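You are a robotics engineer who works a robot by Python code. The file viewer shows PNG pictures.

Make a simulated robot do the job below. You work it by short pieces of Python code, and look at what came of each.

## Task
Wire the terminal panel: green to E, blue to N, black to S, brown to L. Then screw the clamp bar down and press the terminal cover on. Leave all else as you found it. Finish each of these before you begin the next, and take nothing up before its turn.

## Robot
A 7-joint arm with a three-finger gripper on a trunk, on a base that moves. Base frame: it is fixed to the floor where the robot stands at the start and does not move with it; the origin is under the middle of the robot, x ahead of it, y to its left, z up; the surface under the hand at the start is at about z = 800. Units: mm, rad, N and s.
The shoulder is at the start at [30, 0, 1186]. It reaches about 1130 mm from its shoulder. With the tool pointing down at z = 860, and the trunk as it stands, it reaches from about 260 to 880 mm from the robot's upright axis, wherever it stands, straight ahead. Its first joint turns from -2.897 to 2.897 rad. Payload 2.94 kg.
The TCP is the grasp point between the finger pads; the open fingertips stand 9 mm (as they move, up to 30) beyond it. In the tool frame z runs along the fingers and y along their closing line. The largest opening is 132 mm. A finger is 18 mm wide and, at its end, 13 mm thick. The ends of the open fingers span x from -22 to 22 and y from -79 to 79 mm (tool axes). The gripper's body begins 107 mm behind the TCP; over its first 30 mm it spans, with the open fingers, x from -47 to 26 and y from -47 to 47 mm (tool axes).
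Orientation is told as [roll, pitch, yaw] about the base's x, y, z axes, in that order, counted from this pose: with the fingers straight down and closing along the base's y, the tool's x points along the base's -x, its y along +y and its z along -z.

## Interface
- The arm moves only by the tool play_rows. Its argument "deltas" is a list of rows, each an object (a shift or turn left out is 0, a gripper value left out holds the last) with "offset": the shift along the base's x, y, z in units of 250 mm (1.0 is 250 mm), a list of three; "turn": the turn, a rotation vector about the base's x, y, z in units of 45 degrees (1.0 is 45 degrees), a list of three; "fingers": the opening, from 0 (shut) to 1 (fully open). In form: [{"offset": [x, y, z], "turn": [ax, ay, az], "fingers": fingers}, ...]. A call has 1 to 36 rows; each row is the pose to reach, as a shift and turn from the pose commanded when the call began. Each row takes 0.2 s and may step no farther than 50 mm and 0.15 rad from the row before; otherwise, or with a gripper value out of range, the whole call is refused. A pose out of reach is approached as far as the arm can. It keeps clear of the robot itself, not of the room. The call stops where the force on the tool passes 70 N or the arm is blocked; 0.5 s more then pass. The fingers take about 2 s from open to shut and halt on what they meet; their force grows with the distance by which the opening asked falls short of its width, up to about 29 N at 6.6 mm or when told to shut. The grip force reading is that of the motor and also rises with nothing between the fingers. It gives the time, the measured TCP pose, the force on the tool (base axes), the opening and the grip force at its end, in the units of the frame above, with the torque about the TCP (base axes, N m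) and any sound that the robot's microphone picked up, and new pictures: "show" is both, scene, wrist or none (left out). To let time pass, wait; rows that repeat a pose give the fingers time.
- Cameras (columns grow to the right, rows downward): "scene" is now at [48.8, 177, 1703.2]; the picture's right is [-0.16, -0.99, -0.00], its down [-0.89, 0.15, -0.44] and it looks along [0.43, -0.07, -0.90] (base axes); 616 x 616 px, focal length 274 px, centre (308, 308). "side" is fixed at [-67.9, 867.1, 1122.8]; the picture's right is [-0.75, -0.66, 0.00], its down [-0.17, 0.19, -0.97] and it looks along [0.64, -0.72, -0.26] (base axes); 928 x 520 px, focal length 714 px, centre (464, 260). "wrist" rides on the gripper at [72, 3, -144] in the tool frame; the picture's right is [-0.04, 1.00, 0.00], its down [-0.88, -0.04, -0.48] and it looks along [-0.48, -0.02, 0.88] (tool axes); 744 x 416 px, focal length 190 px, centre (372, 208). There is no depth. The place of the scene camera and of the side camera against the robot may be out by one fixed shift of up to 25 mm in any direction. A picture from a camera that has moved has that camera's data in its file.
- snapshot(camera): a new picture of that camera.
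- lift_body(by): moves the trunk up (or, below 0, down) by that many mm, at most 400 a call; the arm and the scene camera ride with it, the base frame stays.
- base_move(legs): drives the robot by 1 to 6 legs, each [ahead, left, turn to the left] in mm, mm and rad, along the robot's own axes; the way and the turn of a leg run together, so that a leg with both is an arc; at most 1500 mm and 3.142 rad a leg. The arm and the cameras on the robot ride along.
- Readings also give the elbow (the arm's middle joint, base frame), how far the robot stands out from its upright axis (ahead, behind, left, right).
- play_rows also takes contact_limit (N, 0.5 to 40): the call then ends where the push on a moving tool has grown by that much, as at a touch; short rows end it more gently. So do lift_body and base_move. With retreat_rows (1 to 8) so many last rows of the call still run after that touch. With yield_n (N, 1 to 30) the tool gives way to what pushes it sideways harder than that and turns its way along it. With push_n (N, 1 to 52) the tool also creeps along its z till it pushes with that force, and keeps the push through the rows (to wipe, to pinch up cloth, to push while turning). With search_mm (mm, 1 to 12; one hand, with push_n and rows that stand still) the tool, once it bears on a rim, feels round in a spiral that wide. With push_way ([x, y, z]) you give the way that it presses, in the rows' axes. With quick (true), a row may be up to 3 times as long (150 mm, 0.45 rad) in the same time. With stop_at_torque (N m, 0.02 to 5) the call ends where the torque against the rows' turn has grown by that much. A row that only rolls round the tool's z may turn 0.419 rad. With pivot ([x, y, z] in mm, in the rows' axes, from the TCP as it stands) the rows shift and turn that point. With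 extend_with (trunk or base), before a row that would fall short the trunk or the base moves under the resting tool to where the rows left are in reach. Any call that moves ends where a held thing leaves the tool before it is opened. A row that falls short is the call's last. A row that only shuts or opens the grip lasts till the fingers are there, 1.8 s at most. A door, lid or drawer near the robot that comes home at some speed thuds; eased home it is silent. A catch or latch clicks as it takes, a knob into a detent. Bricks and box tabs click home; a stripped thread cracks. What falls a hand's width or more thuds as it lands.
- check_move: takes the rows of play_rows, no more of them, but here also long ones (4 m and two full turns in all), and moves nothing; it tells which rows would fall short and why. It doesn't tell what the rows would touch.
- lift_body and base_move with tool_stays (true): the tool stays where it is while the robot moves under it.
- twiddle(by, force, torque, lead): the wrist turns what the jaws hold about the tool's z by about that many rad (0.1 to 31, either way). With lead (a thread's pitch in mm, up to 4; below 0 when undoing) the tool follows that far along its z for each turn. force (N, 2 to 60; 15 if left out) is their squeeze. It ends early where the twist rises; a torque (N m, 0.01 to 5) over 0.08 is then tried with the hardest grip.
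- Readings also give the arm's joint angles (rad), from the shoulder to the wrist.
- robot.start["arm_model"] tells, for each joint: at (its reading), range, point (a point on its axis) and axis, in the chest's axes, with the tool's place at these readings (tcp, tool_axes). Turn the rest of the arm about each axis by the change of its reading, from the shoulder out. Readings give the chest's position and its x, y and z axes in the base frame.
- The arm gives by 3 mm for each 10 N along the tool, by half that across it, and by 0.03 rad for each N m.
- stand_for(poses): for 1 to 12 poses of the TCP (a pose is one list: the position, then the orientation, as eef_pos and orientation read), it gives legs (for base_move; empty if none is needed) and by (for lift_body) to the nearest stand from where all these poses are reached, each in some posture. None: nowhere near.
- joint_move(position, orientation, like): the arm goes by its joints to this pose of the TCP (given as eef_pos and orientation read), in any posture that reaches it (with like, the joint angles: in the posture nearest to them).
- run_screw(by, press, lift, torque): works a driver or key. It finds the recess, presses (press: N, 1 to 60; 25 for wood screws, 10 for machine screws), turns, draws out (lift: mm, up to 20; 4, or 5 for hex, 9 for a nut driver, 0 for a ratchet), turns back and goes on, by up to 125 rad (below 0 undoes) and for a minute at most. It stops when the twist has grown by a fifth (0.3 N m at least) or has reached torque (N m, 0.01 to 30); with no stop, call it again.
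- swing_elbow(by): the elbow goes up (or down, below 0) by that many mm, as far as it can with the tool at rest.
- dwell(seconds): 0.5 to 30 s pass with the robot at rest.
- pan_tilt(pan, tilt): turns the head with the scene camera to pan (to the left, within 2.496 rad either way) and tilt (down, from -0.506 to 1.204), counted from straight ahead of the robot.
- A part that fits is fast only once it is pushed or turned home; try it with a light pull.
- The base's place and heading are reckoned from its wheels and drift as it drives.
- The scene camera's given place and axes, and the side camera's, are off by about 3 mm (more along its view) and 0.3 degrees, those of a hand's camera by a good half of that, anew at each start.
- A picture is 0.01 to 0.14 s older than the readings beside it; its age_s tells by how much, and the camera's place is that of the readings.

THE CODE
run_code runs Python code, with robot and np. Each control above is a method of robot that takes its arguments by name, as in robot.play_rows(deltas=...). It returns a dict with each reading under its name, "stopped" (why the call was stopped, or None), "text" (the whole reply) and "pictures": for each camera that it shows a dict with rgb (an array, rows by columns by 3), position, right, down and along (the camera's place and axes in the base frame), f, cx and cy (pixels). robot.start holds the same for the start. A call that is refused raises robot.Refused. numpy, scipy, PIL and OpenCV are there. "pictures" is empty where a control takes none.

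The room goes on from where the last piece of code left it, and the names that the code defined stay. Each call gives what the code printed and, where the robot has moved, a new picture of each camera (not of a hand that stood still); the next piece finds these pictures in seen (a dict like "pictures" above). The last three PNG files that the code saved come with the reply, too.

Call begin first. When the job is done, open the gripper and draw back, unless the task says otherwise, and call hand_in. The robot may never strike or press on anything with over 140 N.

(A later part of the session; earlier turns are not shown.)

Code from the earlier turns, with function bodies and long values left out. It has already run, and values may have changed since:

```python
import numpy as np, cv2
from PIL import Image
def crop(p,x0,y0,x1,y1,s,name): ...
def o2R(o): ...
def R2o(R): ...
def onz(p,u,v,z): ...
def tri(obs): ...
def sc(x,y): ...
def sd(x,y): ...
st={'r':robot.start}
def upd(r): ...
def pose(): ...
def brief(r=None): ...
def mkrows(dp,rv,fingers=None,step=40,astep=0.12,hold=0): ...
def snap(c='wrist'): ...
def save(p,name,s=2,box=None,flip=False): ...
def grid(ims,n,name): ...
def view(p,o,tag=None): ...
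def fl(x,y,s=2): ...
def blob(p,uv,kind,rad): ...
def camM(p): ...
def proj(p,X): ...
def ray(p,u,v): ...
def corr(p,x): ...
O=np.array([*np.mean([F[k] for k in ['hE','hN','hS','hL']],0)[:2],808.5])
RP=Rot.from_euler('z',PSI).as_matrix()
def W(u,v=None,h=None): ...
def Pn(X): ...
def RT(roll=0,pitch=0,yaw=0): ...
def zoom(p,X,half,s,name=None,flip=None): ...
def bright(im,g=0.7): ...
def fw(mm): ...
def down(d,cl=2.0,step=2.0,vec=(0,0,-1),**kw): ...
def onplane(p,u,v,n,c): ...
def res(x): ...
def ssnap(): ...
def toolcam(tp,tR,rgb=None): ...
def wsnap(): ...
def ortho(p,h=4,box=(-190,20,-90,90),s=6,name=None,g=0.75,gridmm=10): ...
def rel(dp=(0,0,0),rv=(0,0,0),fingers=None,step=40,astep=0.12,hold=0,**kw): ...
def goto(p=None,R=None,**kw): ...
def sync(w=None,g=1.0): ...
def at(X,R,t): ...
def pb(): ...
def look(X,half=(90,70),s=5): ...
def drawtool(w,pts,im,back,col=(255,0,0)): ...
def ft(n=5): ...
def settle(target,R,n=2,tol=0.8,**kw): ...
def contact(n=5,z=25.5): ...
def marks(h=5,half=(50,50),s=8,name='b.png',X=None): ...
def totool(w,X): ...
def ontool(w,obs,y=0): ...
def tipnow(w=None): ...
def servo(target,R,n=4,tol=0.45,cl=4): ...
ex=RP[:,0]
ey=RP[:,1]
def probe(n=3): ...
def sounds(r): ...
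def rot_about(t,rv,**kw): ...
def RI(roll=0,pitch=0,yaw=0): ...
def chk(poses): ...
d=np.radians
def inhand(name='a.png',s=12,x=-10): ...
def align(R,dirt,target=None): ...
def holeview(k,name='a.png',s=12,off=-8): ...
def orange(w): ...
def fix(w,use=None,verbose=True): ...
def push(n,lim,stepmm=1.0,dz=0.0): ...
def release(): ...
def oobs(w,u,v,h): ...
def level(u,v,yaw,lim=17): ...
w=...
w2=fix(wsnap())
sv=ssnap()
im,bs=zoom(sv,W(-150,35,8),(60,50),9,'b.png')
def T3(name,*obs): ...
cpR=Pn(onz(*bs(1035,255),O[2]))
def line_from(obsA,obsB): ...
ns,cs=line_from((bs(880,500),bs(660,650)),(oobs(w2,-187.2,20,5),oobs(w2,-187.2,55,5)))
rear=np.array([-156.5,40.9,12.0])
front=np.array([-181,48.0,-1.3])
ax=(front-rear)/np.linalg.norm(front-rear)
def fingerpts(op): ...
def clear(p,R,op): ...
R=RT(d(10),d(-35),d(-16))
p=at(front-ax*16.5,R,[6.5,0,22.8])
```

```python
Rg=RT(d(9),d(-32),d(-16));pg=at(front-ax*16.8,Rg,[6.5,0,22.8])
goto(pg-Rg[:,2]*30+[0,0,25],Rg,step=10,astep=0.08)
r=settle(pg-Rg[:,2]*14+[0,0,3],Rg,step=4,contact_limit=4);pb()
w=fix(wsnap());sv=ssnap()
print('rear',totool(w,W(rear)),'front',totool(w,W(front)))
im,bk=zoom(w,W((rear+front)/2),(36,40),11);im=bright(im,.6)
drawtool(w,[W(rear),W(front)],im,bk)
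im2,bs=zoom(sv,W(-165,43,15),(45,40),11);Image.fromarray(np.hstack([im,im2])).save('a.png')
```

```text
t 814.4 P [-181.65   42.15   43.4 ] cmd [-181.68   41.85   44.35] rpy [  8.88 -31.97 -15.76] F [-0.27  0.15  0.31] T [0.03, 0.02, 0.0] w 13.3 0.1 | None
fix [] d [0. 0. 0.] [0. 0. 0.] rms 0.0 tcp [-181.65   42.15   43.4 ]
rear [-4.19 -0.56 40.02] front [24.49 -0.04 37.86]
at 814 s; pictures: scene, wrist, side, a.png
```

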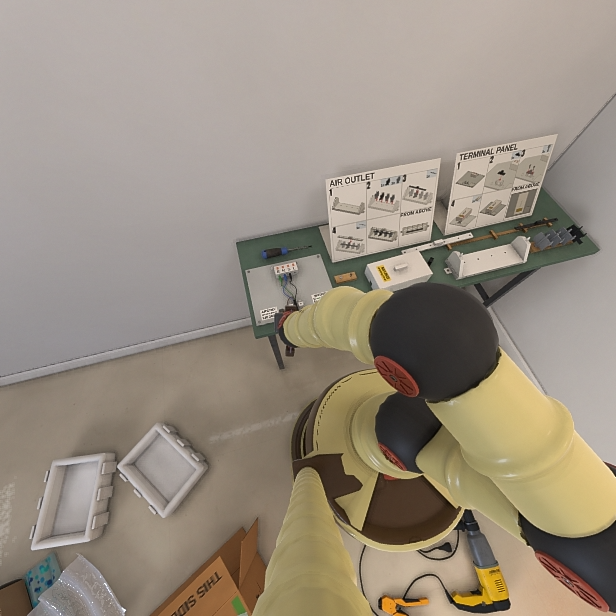

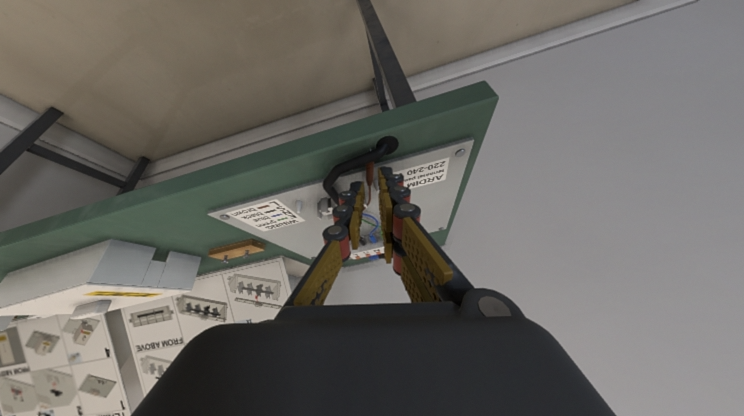

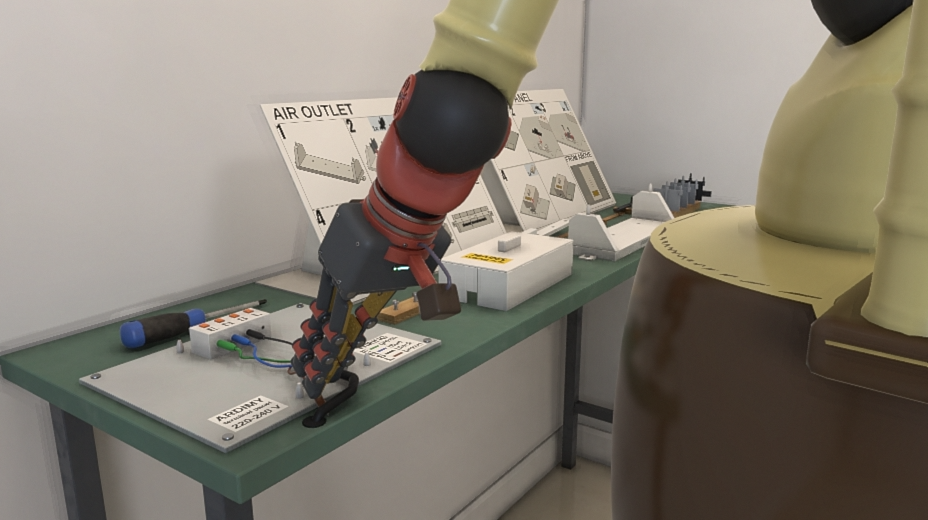

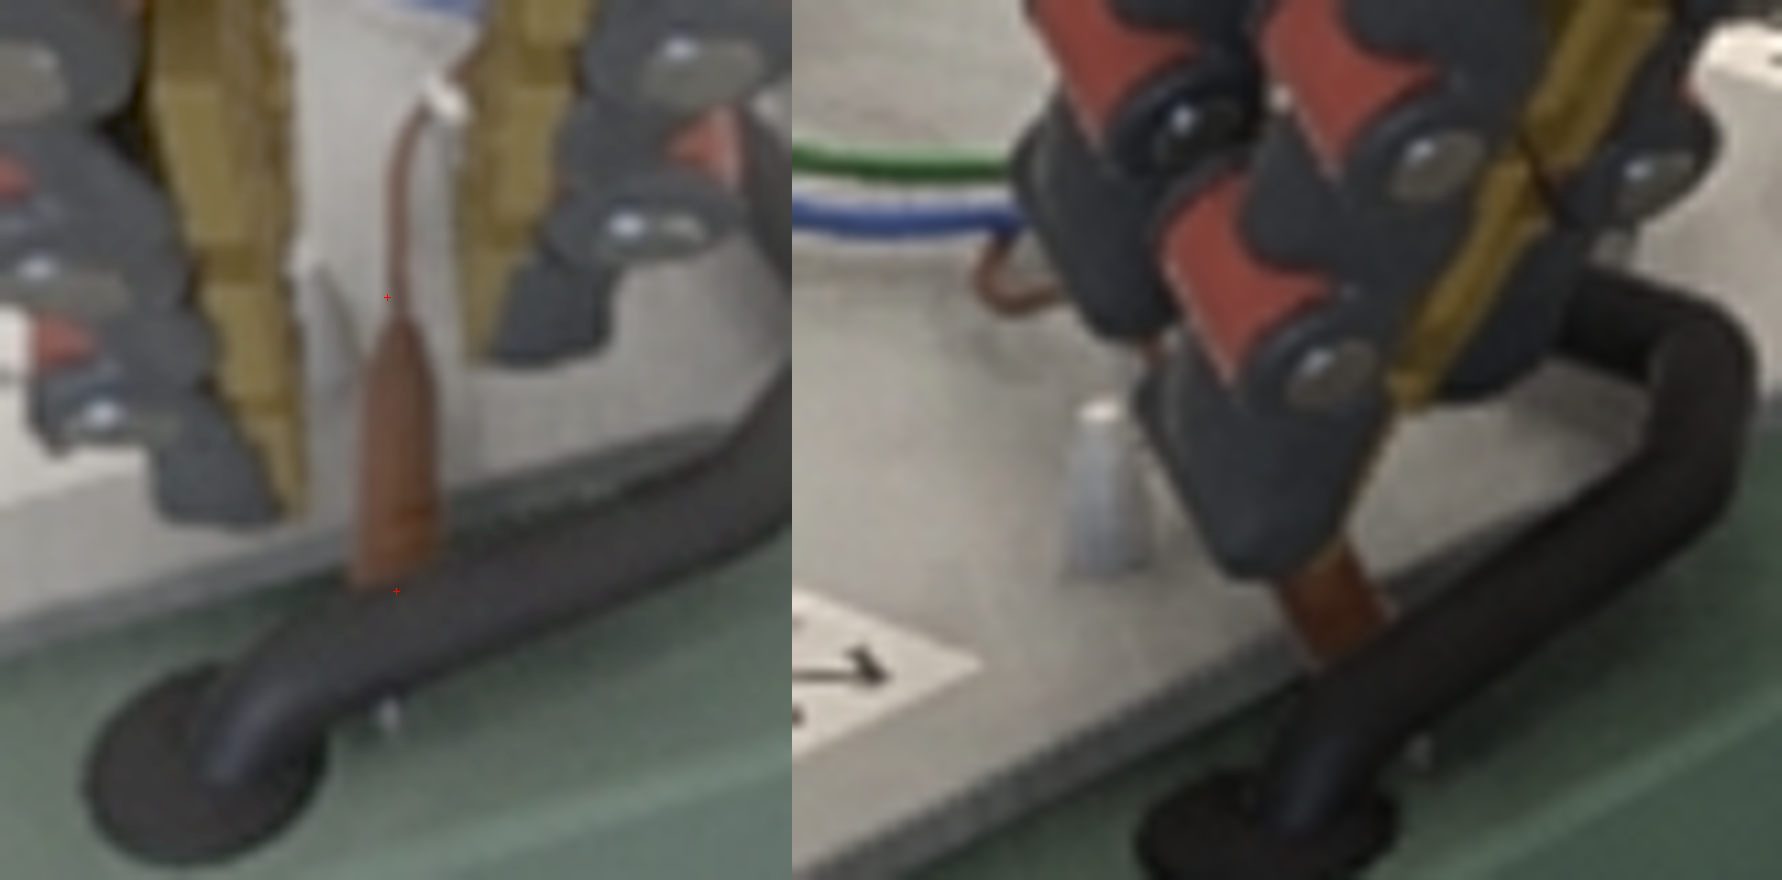

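```python
r=rel(Rg@np.array([0.8,-0.8,8]),step=2,contact_limit=3,hold=1);pb()
if not r['stopped']:
    r=rel(Rg@np.array([0.4,0,8]),step=1,contact_limit=2.5,hold=2);pb()
w=fix(wsnap());sv=ssnap()
print('rear',totool(w,W(rear)),'front',totool(w,W(front)))
im,bk=zoom(w,W((rear+front)/2),(36,40),11);im=bright(im,.6)
drawtool(w,[W(rear),W(front)],im,bk)
im2,bs=zoom(sv,W(-165,43,15),(45,40),11);Image.fromarray(np.hstack([im,im2])).save('a.png')
```

```text
t 815.9 P [-179.39   41.62   38.8 ] cmd [-178.11   41.3    37.12] rpy [  8.88 -31.97 -15.76] F [-0.35  0.54  0.3 ] T [0.01, -0.02, -0.04] w 13.3 0.0 | None
t 818.2 P [-174.8    42.25   30.9 ] cmd [-174.07   41.45   30.21] rpy [  8.88 -31.97 -15.76] F [0.35 0.24 0.18] T [0.03, -0.02, 0.02] w 13.3 0.1 | None
fix [] d [0. 0. 0.] [0. 0. 0.] rms 0.0 tcp [-174.8    42.25   30.9 ]
rear [-5.24 -0.32 25.81] front [23.44  0.21 23.64]
at 818 s; pictures: scene, wrist, side, a.png
```

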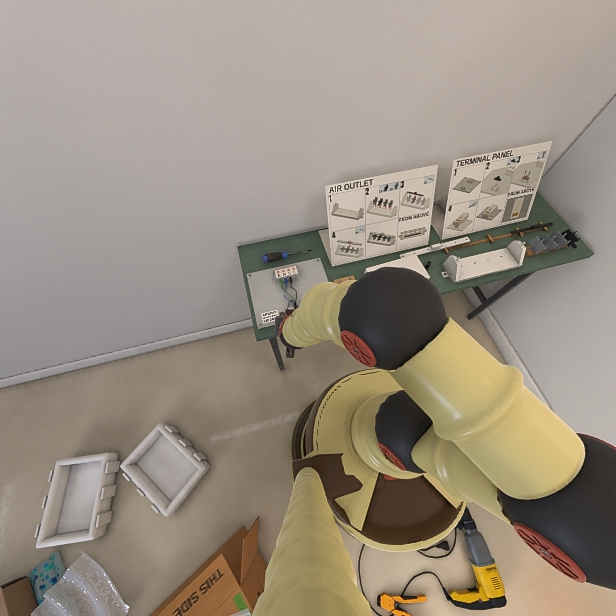

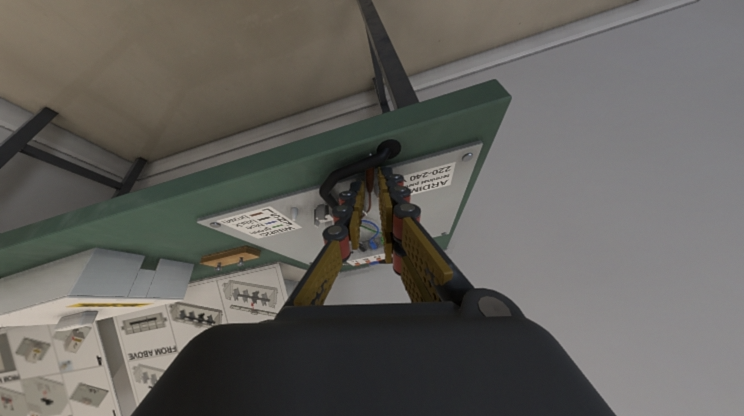

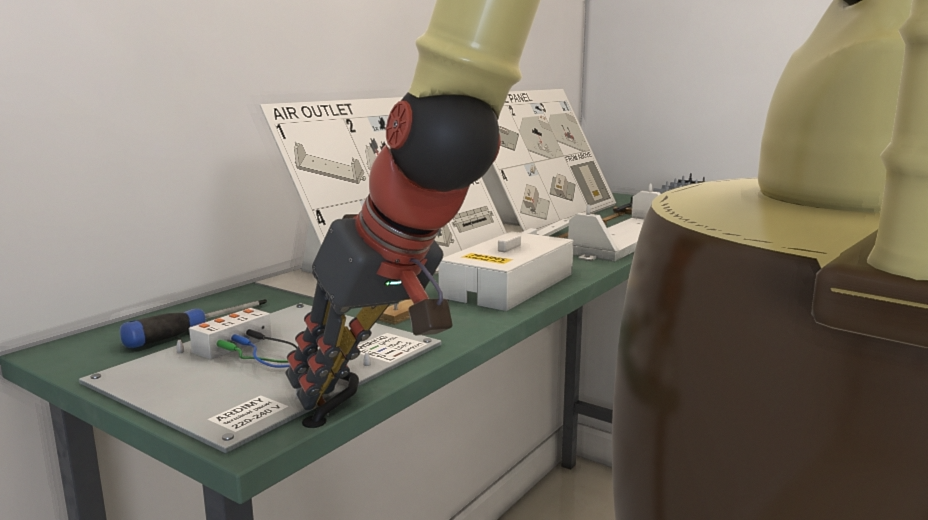

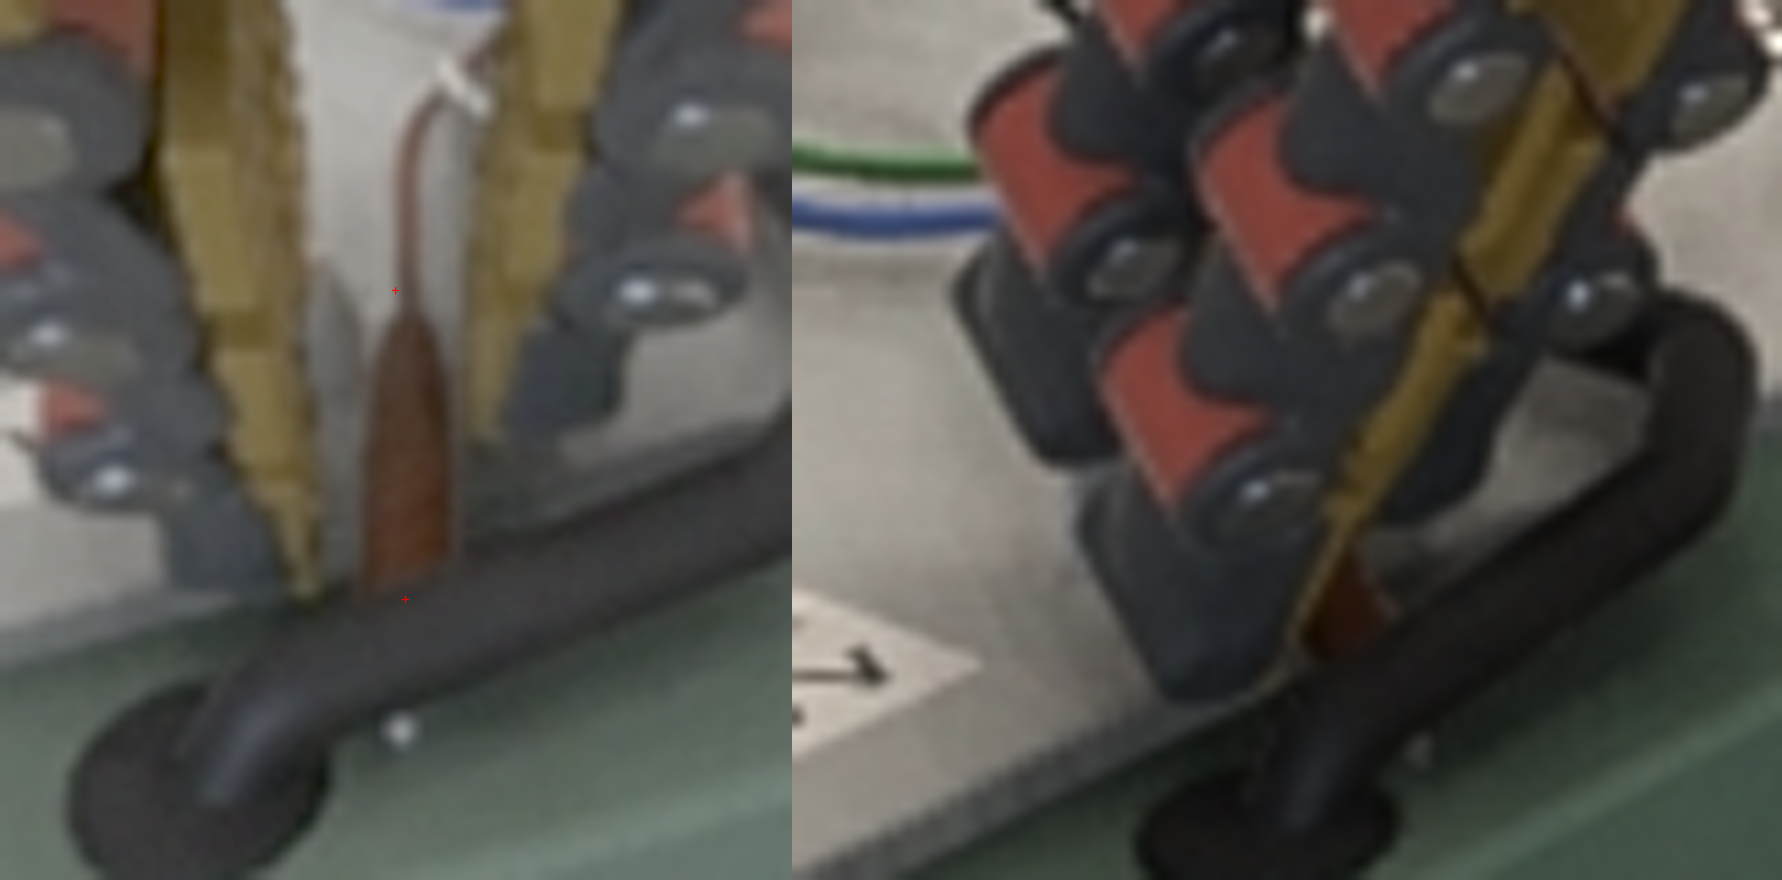

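```python
r=rel(Rg@np.array([0.3,-0.5,3.5]),step=0.7,contact_limit=2.0,hold=2);pb()
contact(1)
r=rel(fingers=0,hold=3);pb();sounds(r)
w=fix(wsnap());sv=ssnap()
print('rear',totool(w,W(rear)),'front',totool(w,W(front)))
im,bk=zoom(w,W((rear+front)/2),(36,40),11);im=bright(im,.6)
drawtool(w,[W(rear),W(front)],im,bk)
im2,bs=zoom(sv,W(-165,43,15),(45,40),11);Image.fromarray(np.hstack([im,im2])).save('a.png')
```

```text
t 819.7 P [-173.84   40.84   28.8 ] cmd [-173.84   40.84   28.8 ] rpy [  8.88 -31.97 -15.76] F [-0.04 -0.4   0.1 ] T [0.02, 0.02, 0.01] w 13.3 0.1 | stopped in row 5: the force on the tool changed by as much as was aske
P [-173.43   40.9    28.7 ] Ftool [ 0.13 -0.47 -0.13] Ttool [-14.95 -27.   -18.64] contact x,y nan nan
t 821.8 P [-173.51   41.11   29.  ] cmd [-173.84   40.84   28.8 ] rpy [  8.88 -31.97 -15.76] F [0.29 0.5  0.14] T [0.01, -0.02, -0.04] w 8.4 28.7 | None
fix ['pR'] d [1.02 1.55 1.2 ] [-0.19 -0.31  0.51] rms 1.13 tcp [-172.49   42.66   30.2 ]
rear [-3.82 -1.07 23.97] front [24.86 -0.53 21.79]
at 822 s; pictures: scene, wrist, side, a.png
```

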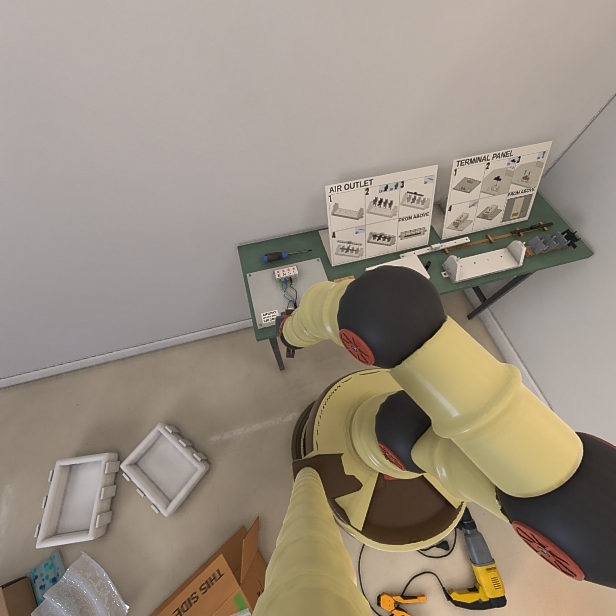

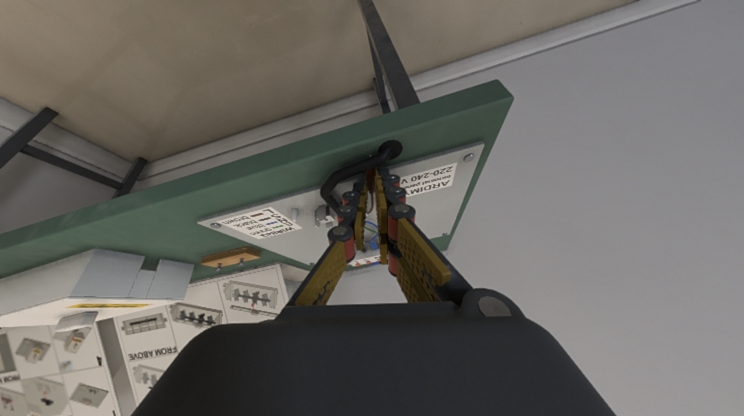

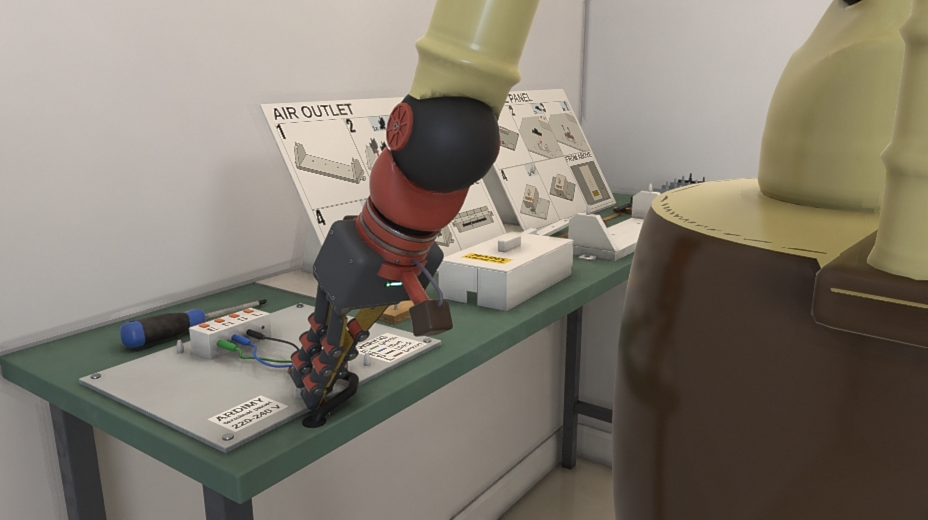

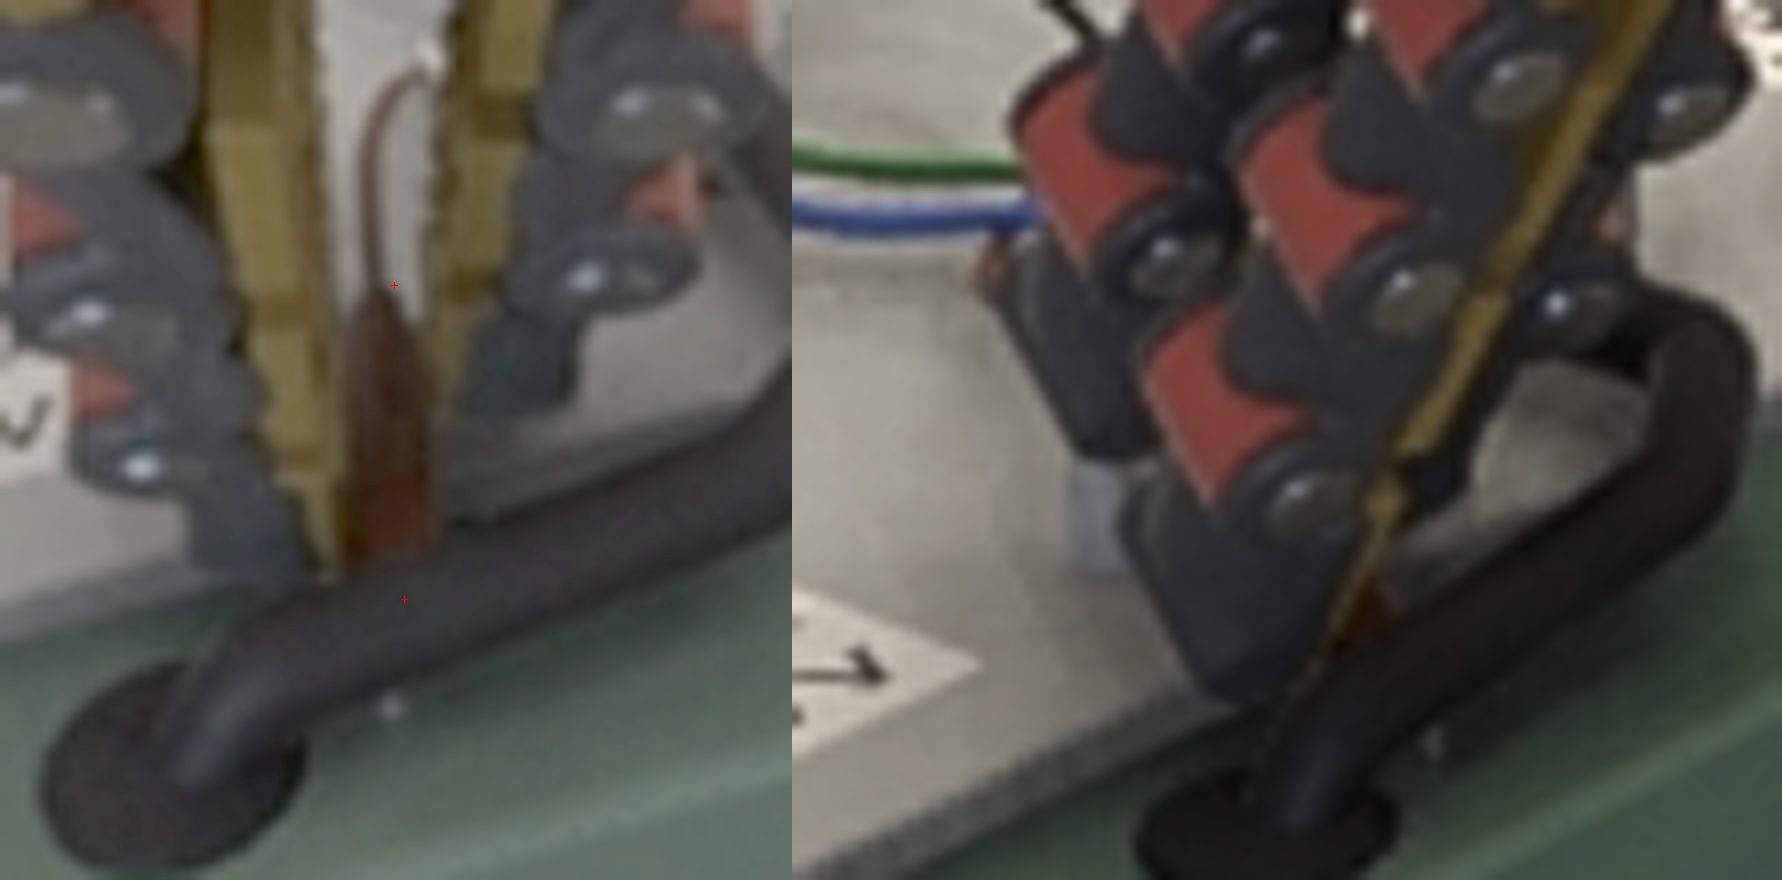

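```python
r=rel(Rg@np.array([-10,0,-0.7]),step=1.5,contact_limit=5,hold=1);pb();sounds(r)
if not r['stopped']:
    r=rel(RP@np.array([8,0,16]),step=2,contact_limit=5,hold=1);pb();sounds(r)
w=fix(wsnap());sv=ssnap();c=w['tp']+w['tR']@[10,0,22]
im,bk=zoom(w,c,(45,50),8);im=bright(im,.6)
im2,bs=zoom(sv,c,(60,50),8);Image.fromarray(np.hstack([im,im2])).save('a.png')
```

```text
t 823.5 P [-165.59   38.98   34.  ] cmd [-166.07   38.5    34.69] rpy [  8.71 -31.8  -15.64] F [-0.47  0.35 -0.6 ] T [0.03, 0.01, 0.01] w 8.4 28.9 | None
t 826.0 P [-156.91   38.29   51.5 ] cmd [-158.07   38.5    50.69] rpy [  8.71 -31.8  -15.64] F [-0.34 -0.37 -0.4 ] T [-0.02, 0.01, 0.0] w 8.4 29.1 | None
fix [] d [0. 0. 0.] [0. 0. 0.] rms 0.0 tcp [-156.91   38.29   51.5 ]
at 826 s; pictures: scene, wrist, side, a.png
```

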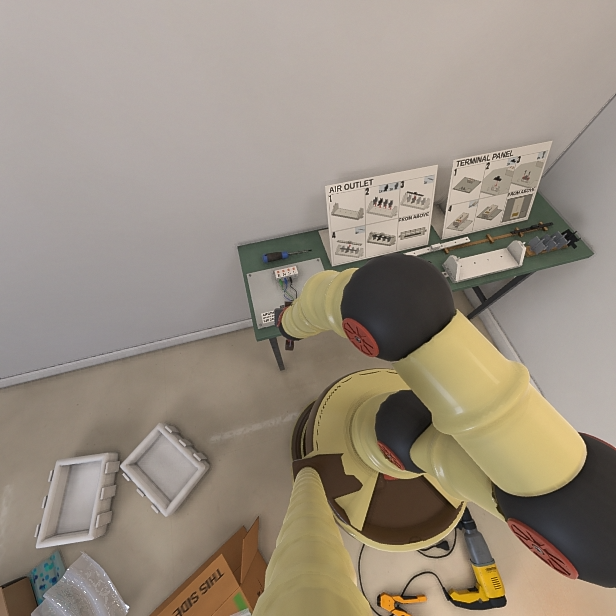

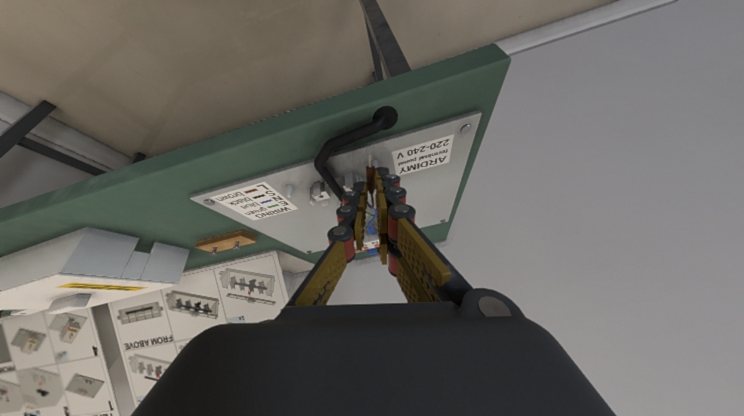

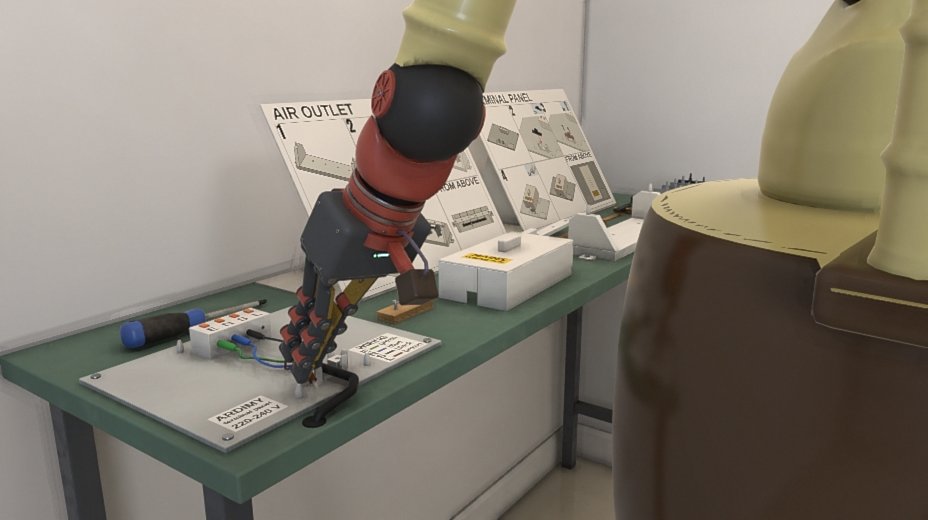

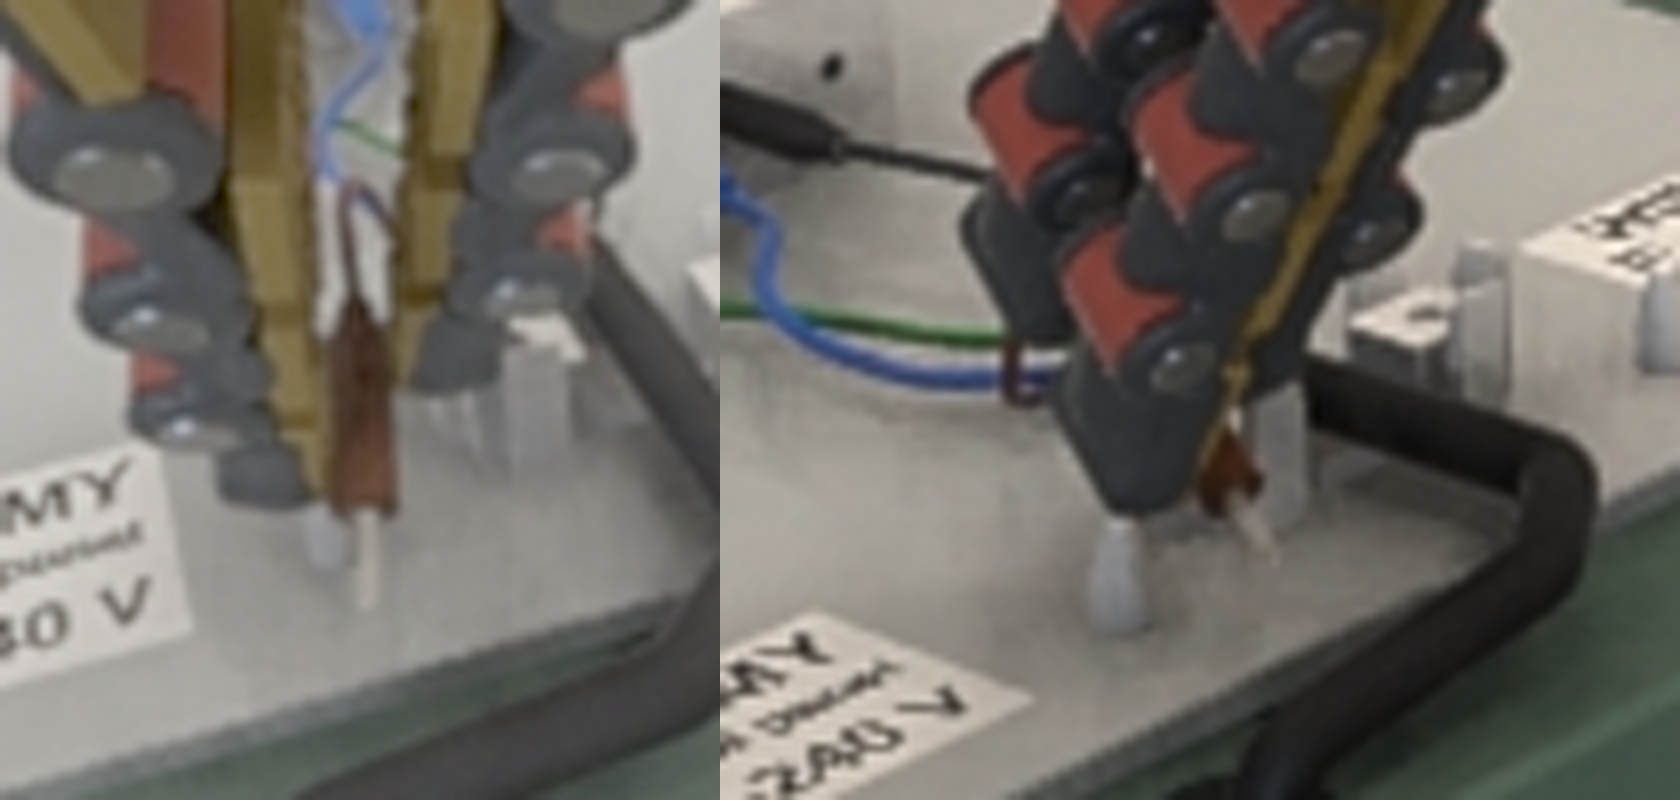

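```python
tr=[-4,0,22]
for X,(ro,pi_,ya) in (((-125,48,42),(3,-15,-35)),((-100,52,42),(0,0,-70)),((-75,42,42),(0,0,-110)),((-62,25,42),(0,0,-138))):
    R=RT(d(ro),d(pi_),d(ya));r=goto(at(X,R,tr),R,step=5,astep=0.08,contact_limit=5);pb();sounds(r)
    if r['stopped']: break
rel(hold=2)
w,bk,bs_=inhand(x=18)
sv=ssnap();im,_=zoom(sv,W(-70,10,20),(90,60),7,'b.png')
print(st['r']['joints'] if 'joints' in st['r'] else st['r'].keys())
```

```text
t 828.0 P [-132.71   54.58   62.8 ] cmd [-133.48   52.53   62.19] rpy [  2.81 -14.78 -35.12] F [ 0.04 -0.61 -0.2 ] T [0.03, 0.0, 0.03] w 8.4 28.7 | None
t 830.5 P [-100.76   55.3    66.3 ] cmd [-101.37   55.76   64.  ] rpy [  0.     0.11 -70.08] F [ 0.12  0.19 -0.1 ] T [0.02, -0.03, 0.01] w 8.4 28.9 | None
t 832.7 P [-72.98  45.9   64.2 ] cmd [-73.63  45.76  64.  ] rpy [  -0.06    0.   -110.3 ] F [ 0.8  -0.08  0.4 ] T [0.02, 0.06, 0.0] w 8.4 28.5 | None
t 834.6 P [-58.76  27.94  64.2 ] cmd [-59.03  27.68  64.  ] rpy [  -0.34   -0.06 -138.38] F [-0.4   0.04 -0.3 ] T [-0.01, -0.01, 0.03] w 8.4 28.8 | None
fix ['bE', 'bN', 'bS', 'bL'] d [-0.24  1.28 -0.28] [0.21 0.27 1.08] rms 0.6 tcp [-59.06  28.52  64.82]
dict_keys(['stopped', 'text', 'time_s', 'eef_pos', 'orientation', 'force', 'mean force', 'torque', 'grip_width', 'gripper_force', 'joint angles', 'elbow', "joints allow a turn about the tool's z of", 'trunk travel left (down, up)', 'robot x, y, heading', 'stands out', 'chest position', 'chest axes', 'head pan, tilt', 'pictures'])
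at 835 s; pictures: scene, wrist, side, a.png, b.png
```

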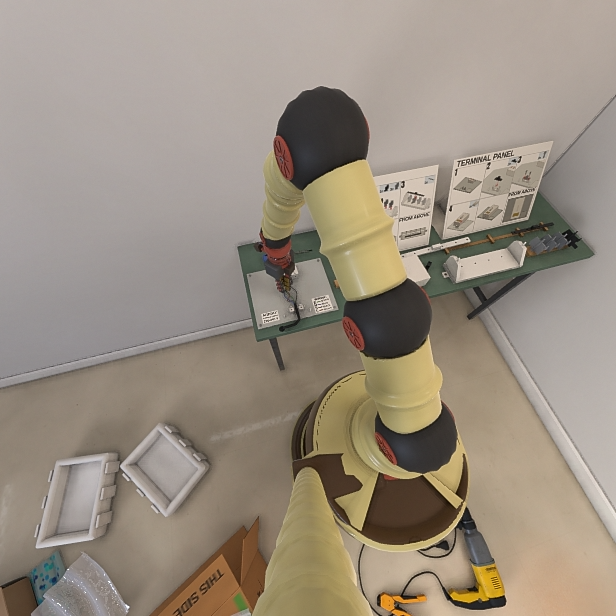

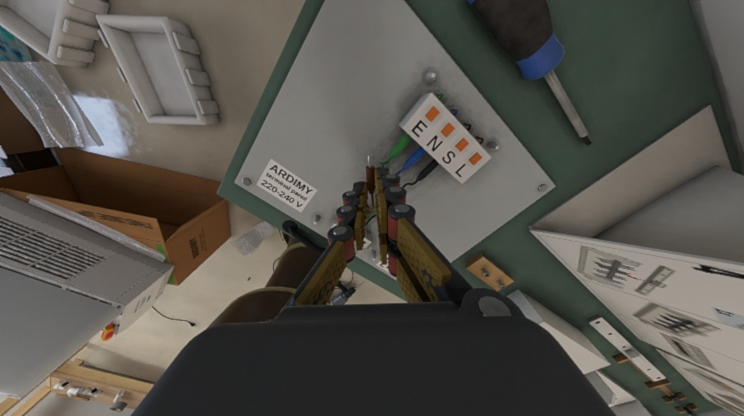

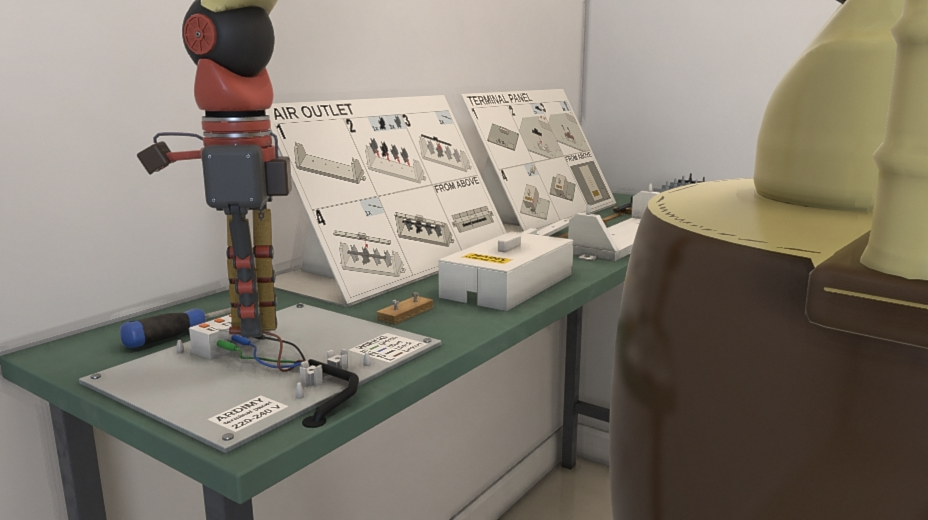

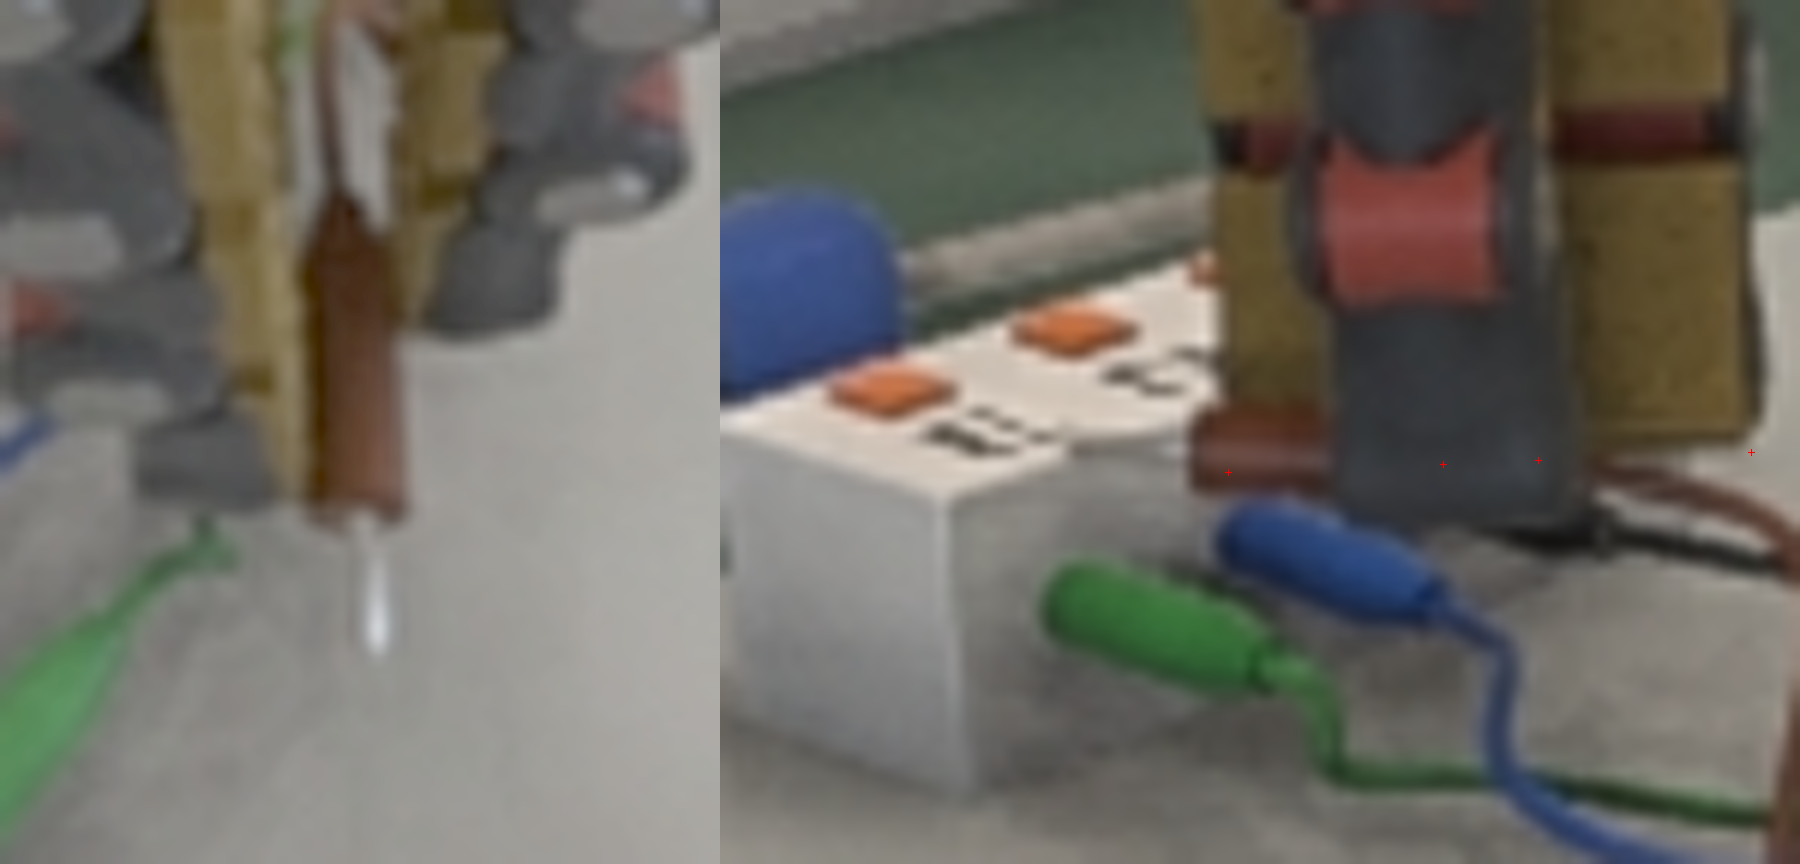

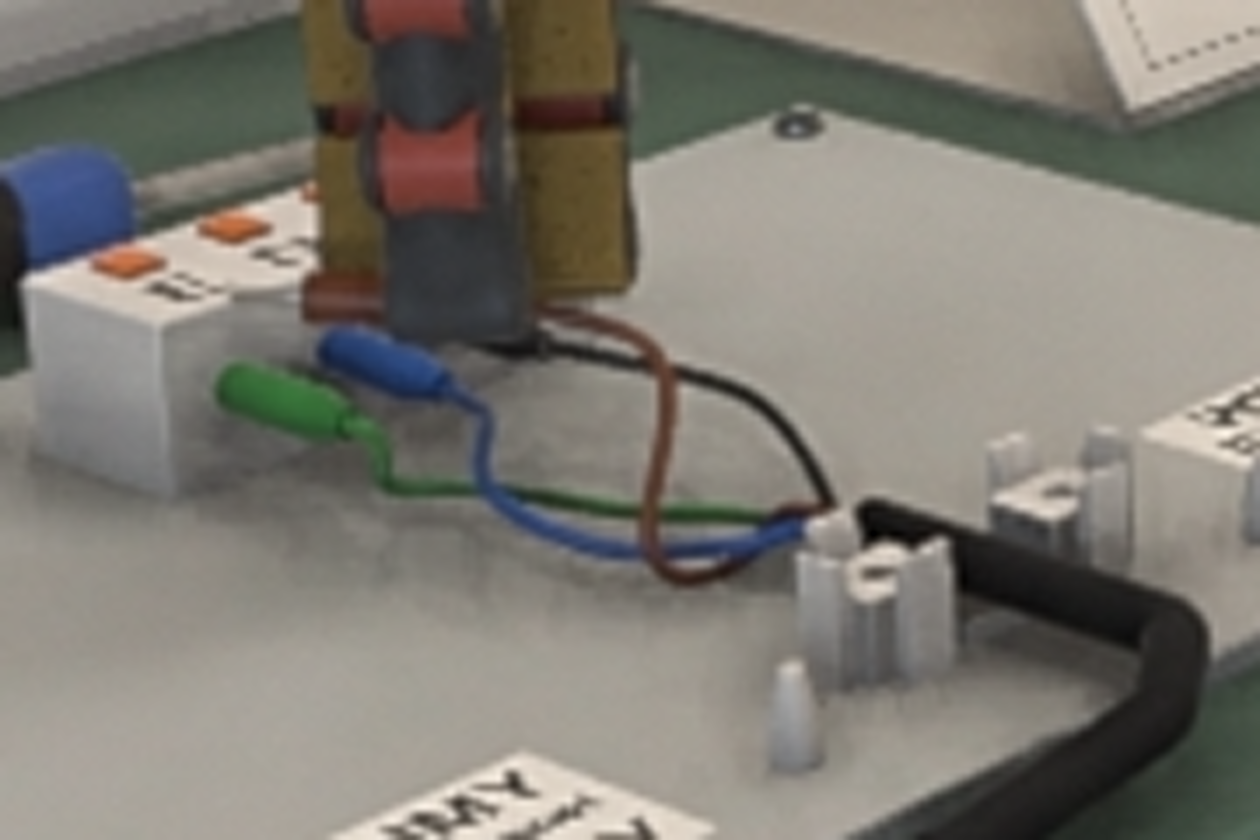

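```python
for n_,a,b in(('tip',(376,655),(1072,452)),('front',(360,508),(1195,450))):
    X,e=tri([bk(*a),bs_(*b)]);print(n_,totool(w,X),e, 'side only',ontool(w,bs_(*b),0))
for a in((376,655),(360,508),(335,195)):
    o,dd=ray(*bk(*a));o=totool(w,o);dd=w['tR'].T@dd
    print([np.round(o+dd*(z-o[2])/dd[2],1) for z in(21,22,23)])
```

```text
tip [33.87 -0.51 20.95] [[0.1, 0.2], [-0.1, -0.0]] side only [33.86 -0.   21.09]
front [23.4  -0.01 21.22] [[-0.1, -0.3], [0.3, -0.2]] side only [23.68  0.   21.33]
[array([34. , -0.6, 21. ]), array([33.8, -0.6, 22. ]), array([33.5, -0.6, 23. ])]
[array([23.2,  0.1, 21. ]), array([22.9,  0.1, 22. ]), array([22.6,  0. , 23. ])]
[array([-2.2,  0.8, 21. ]), array([-2.7,  0.8, 22. ]), array([-3.1,  0.8, 23. ])]
at 835 s; pictures: none, as the robot has not moved
```

```python
tip=np.array([34.0,-0.55,21.0]);dirt=[1,-0.035,-0.015]
Ri=align(RI(d(25),0,d(-179.9)),dirt)
R=RI(d(8),0,d(-165));r=goto(at((-62,0,42),R,tr),R,step=5,astep=0.08,contact_limit=4);pb();sounds(r)
if not r['stopped']:
    r=goto(at((-20,-29.8,33),Ri,tip),Ri,step=4,astep=0.06,contact_limit=4);pb();sounds(r)
if not r['stopped']:
    r=goto(at((-11,-29.8,17),Ri,tip),Ri,step=2,contact_limit=4,hold=2);pb();sounds(r)
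w=fix(wsnap());print(tipnow(w))
sv=ssnap();im,_=zoom(sv,W(-60,0,15),(90,60),7,'b.png')
zoom(w,W(-10,-25,15),(45,50),9,'a.png');print(st['r']['joint angles'])
```

```text
t 837.3 P [-58.34  -2.06  64.7 ] cmd [-58.14  -2.04  63.93] rpy [  -7.68    2.18 -165.37] F [-0.57 -0.64 -1.  ] T [0.0, -0.01, 0.01] w 8.4 29.2 | None
t 839.8 P [-52.27 -37.68  53.2 ] cmd [-53.68 -38.32  52.76] rpy [-25.04  -1.32 178.39] F [-0.1   0.01 -0.8 ] T [0.01, 0.02, -0.04] w 8.4 29.2 | None
t 842.4 P [-44.21 -39.51  36.2 ] cmd [-44.68 -38.32  36.76] rpy [-24.98  -1.72 178.56] F [ 0.11 -0.1  -0.04] T [-0.02, -0.02, -0.03] w 8.4 29.0 | None
fix ['bE', 'bN', 'bS', 'bL'] d [-0.35  2.69  0.85] [ 0.19 -0.26 -0.23] rms 1.1 tcp [-44.57 -36.82  37.05]
[-10.91 -28.31  17.25]
[-0.01, 0.813, 0.115, 1.85, 0.853, 0.592, 2.311]
at 842 s; pictures: scene, wrist, side, b.png, a.png
```

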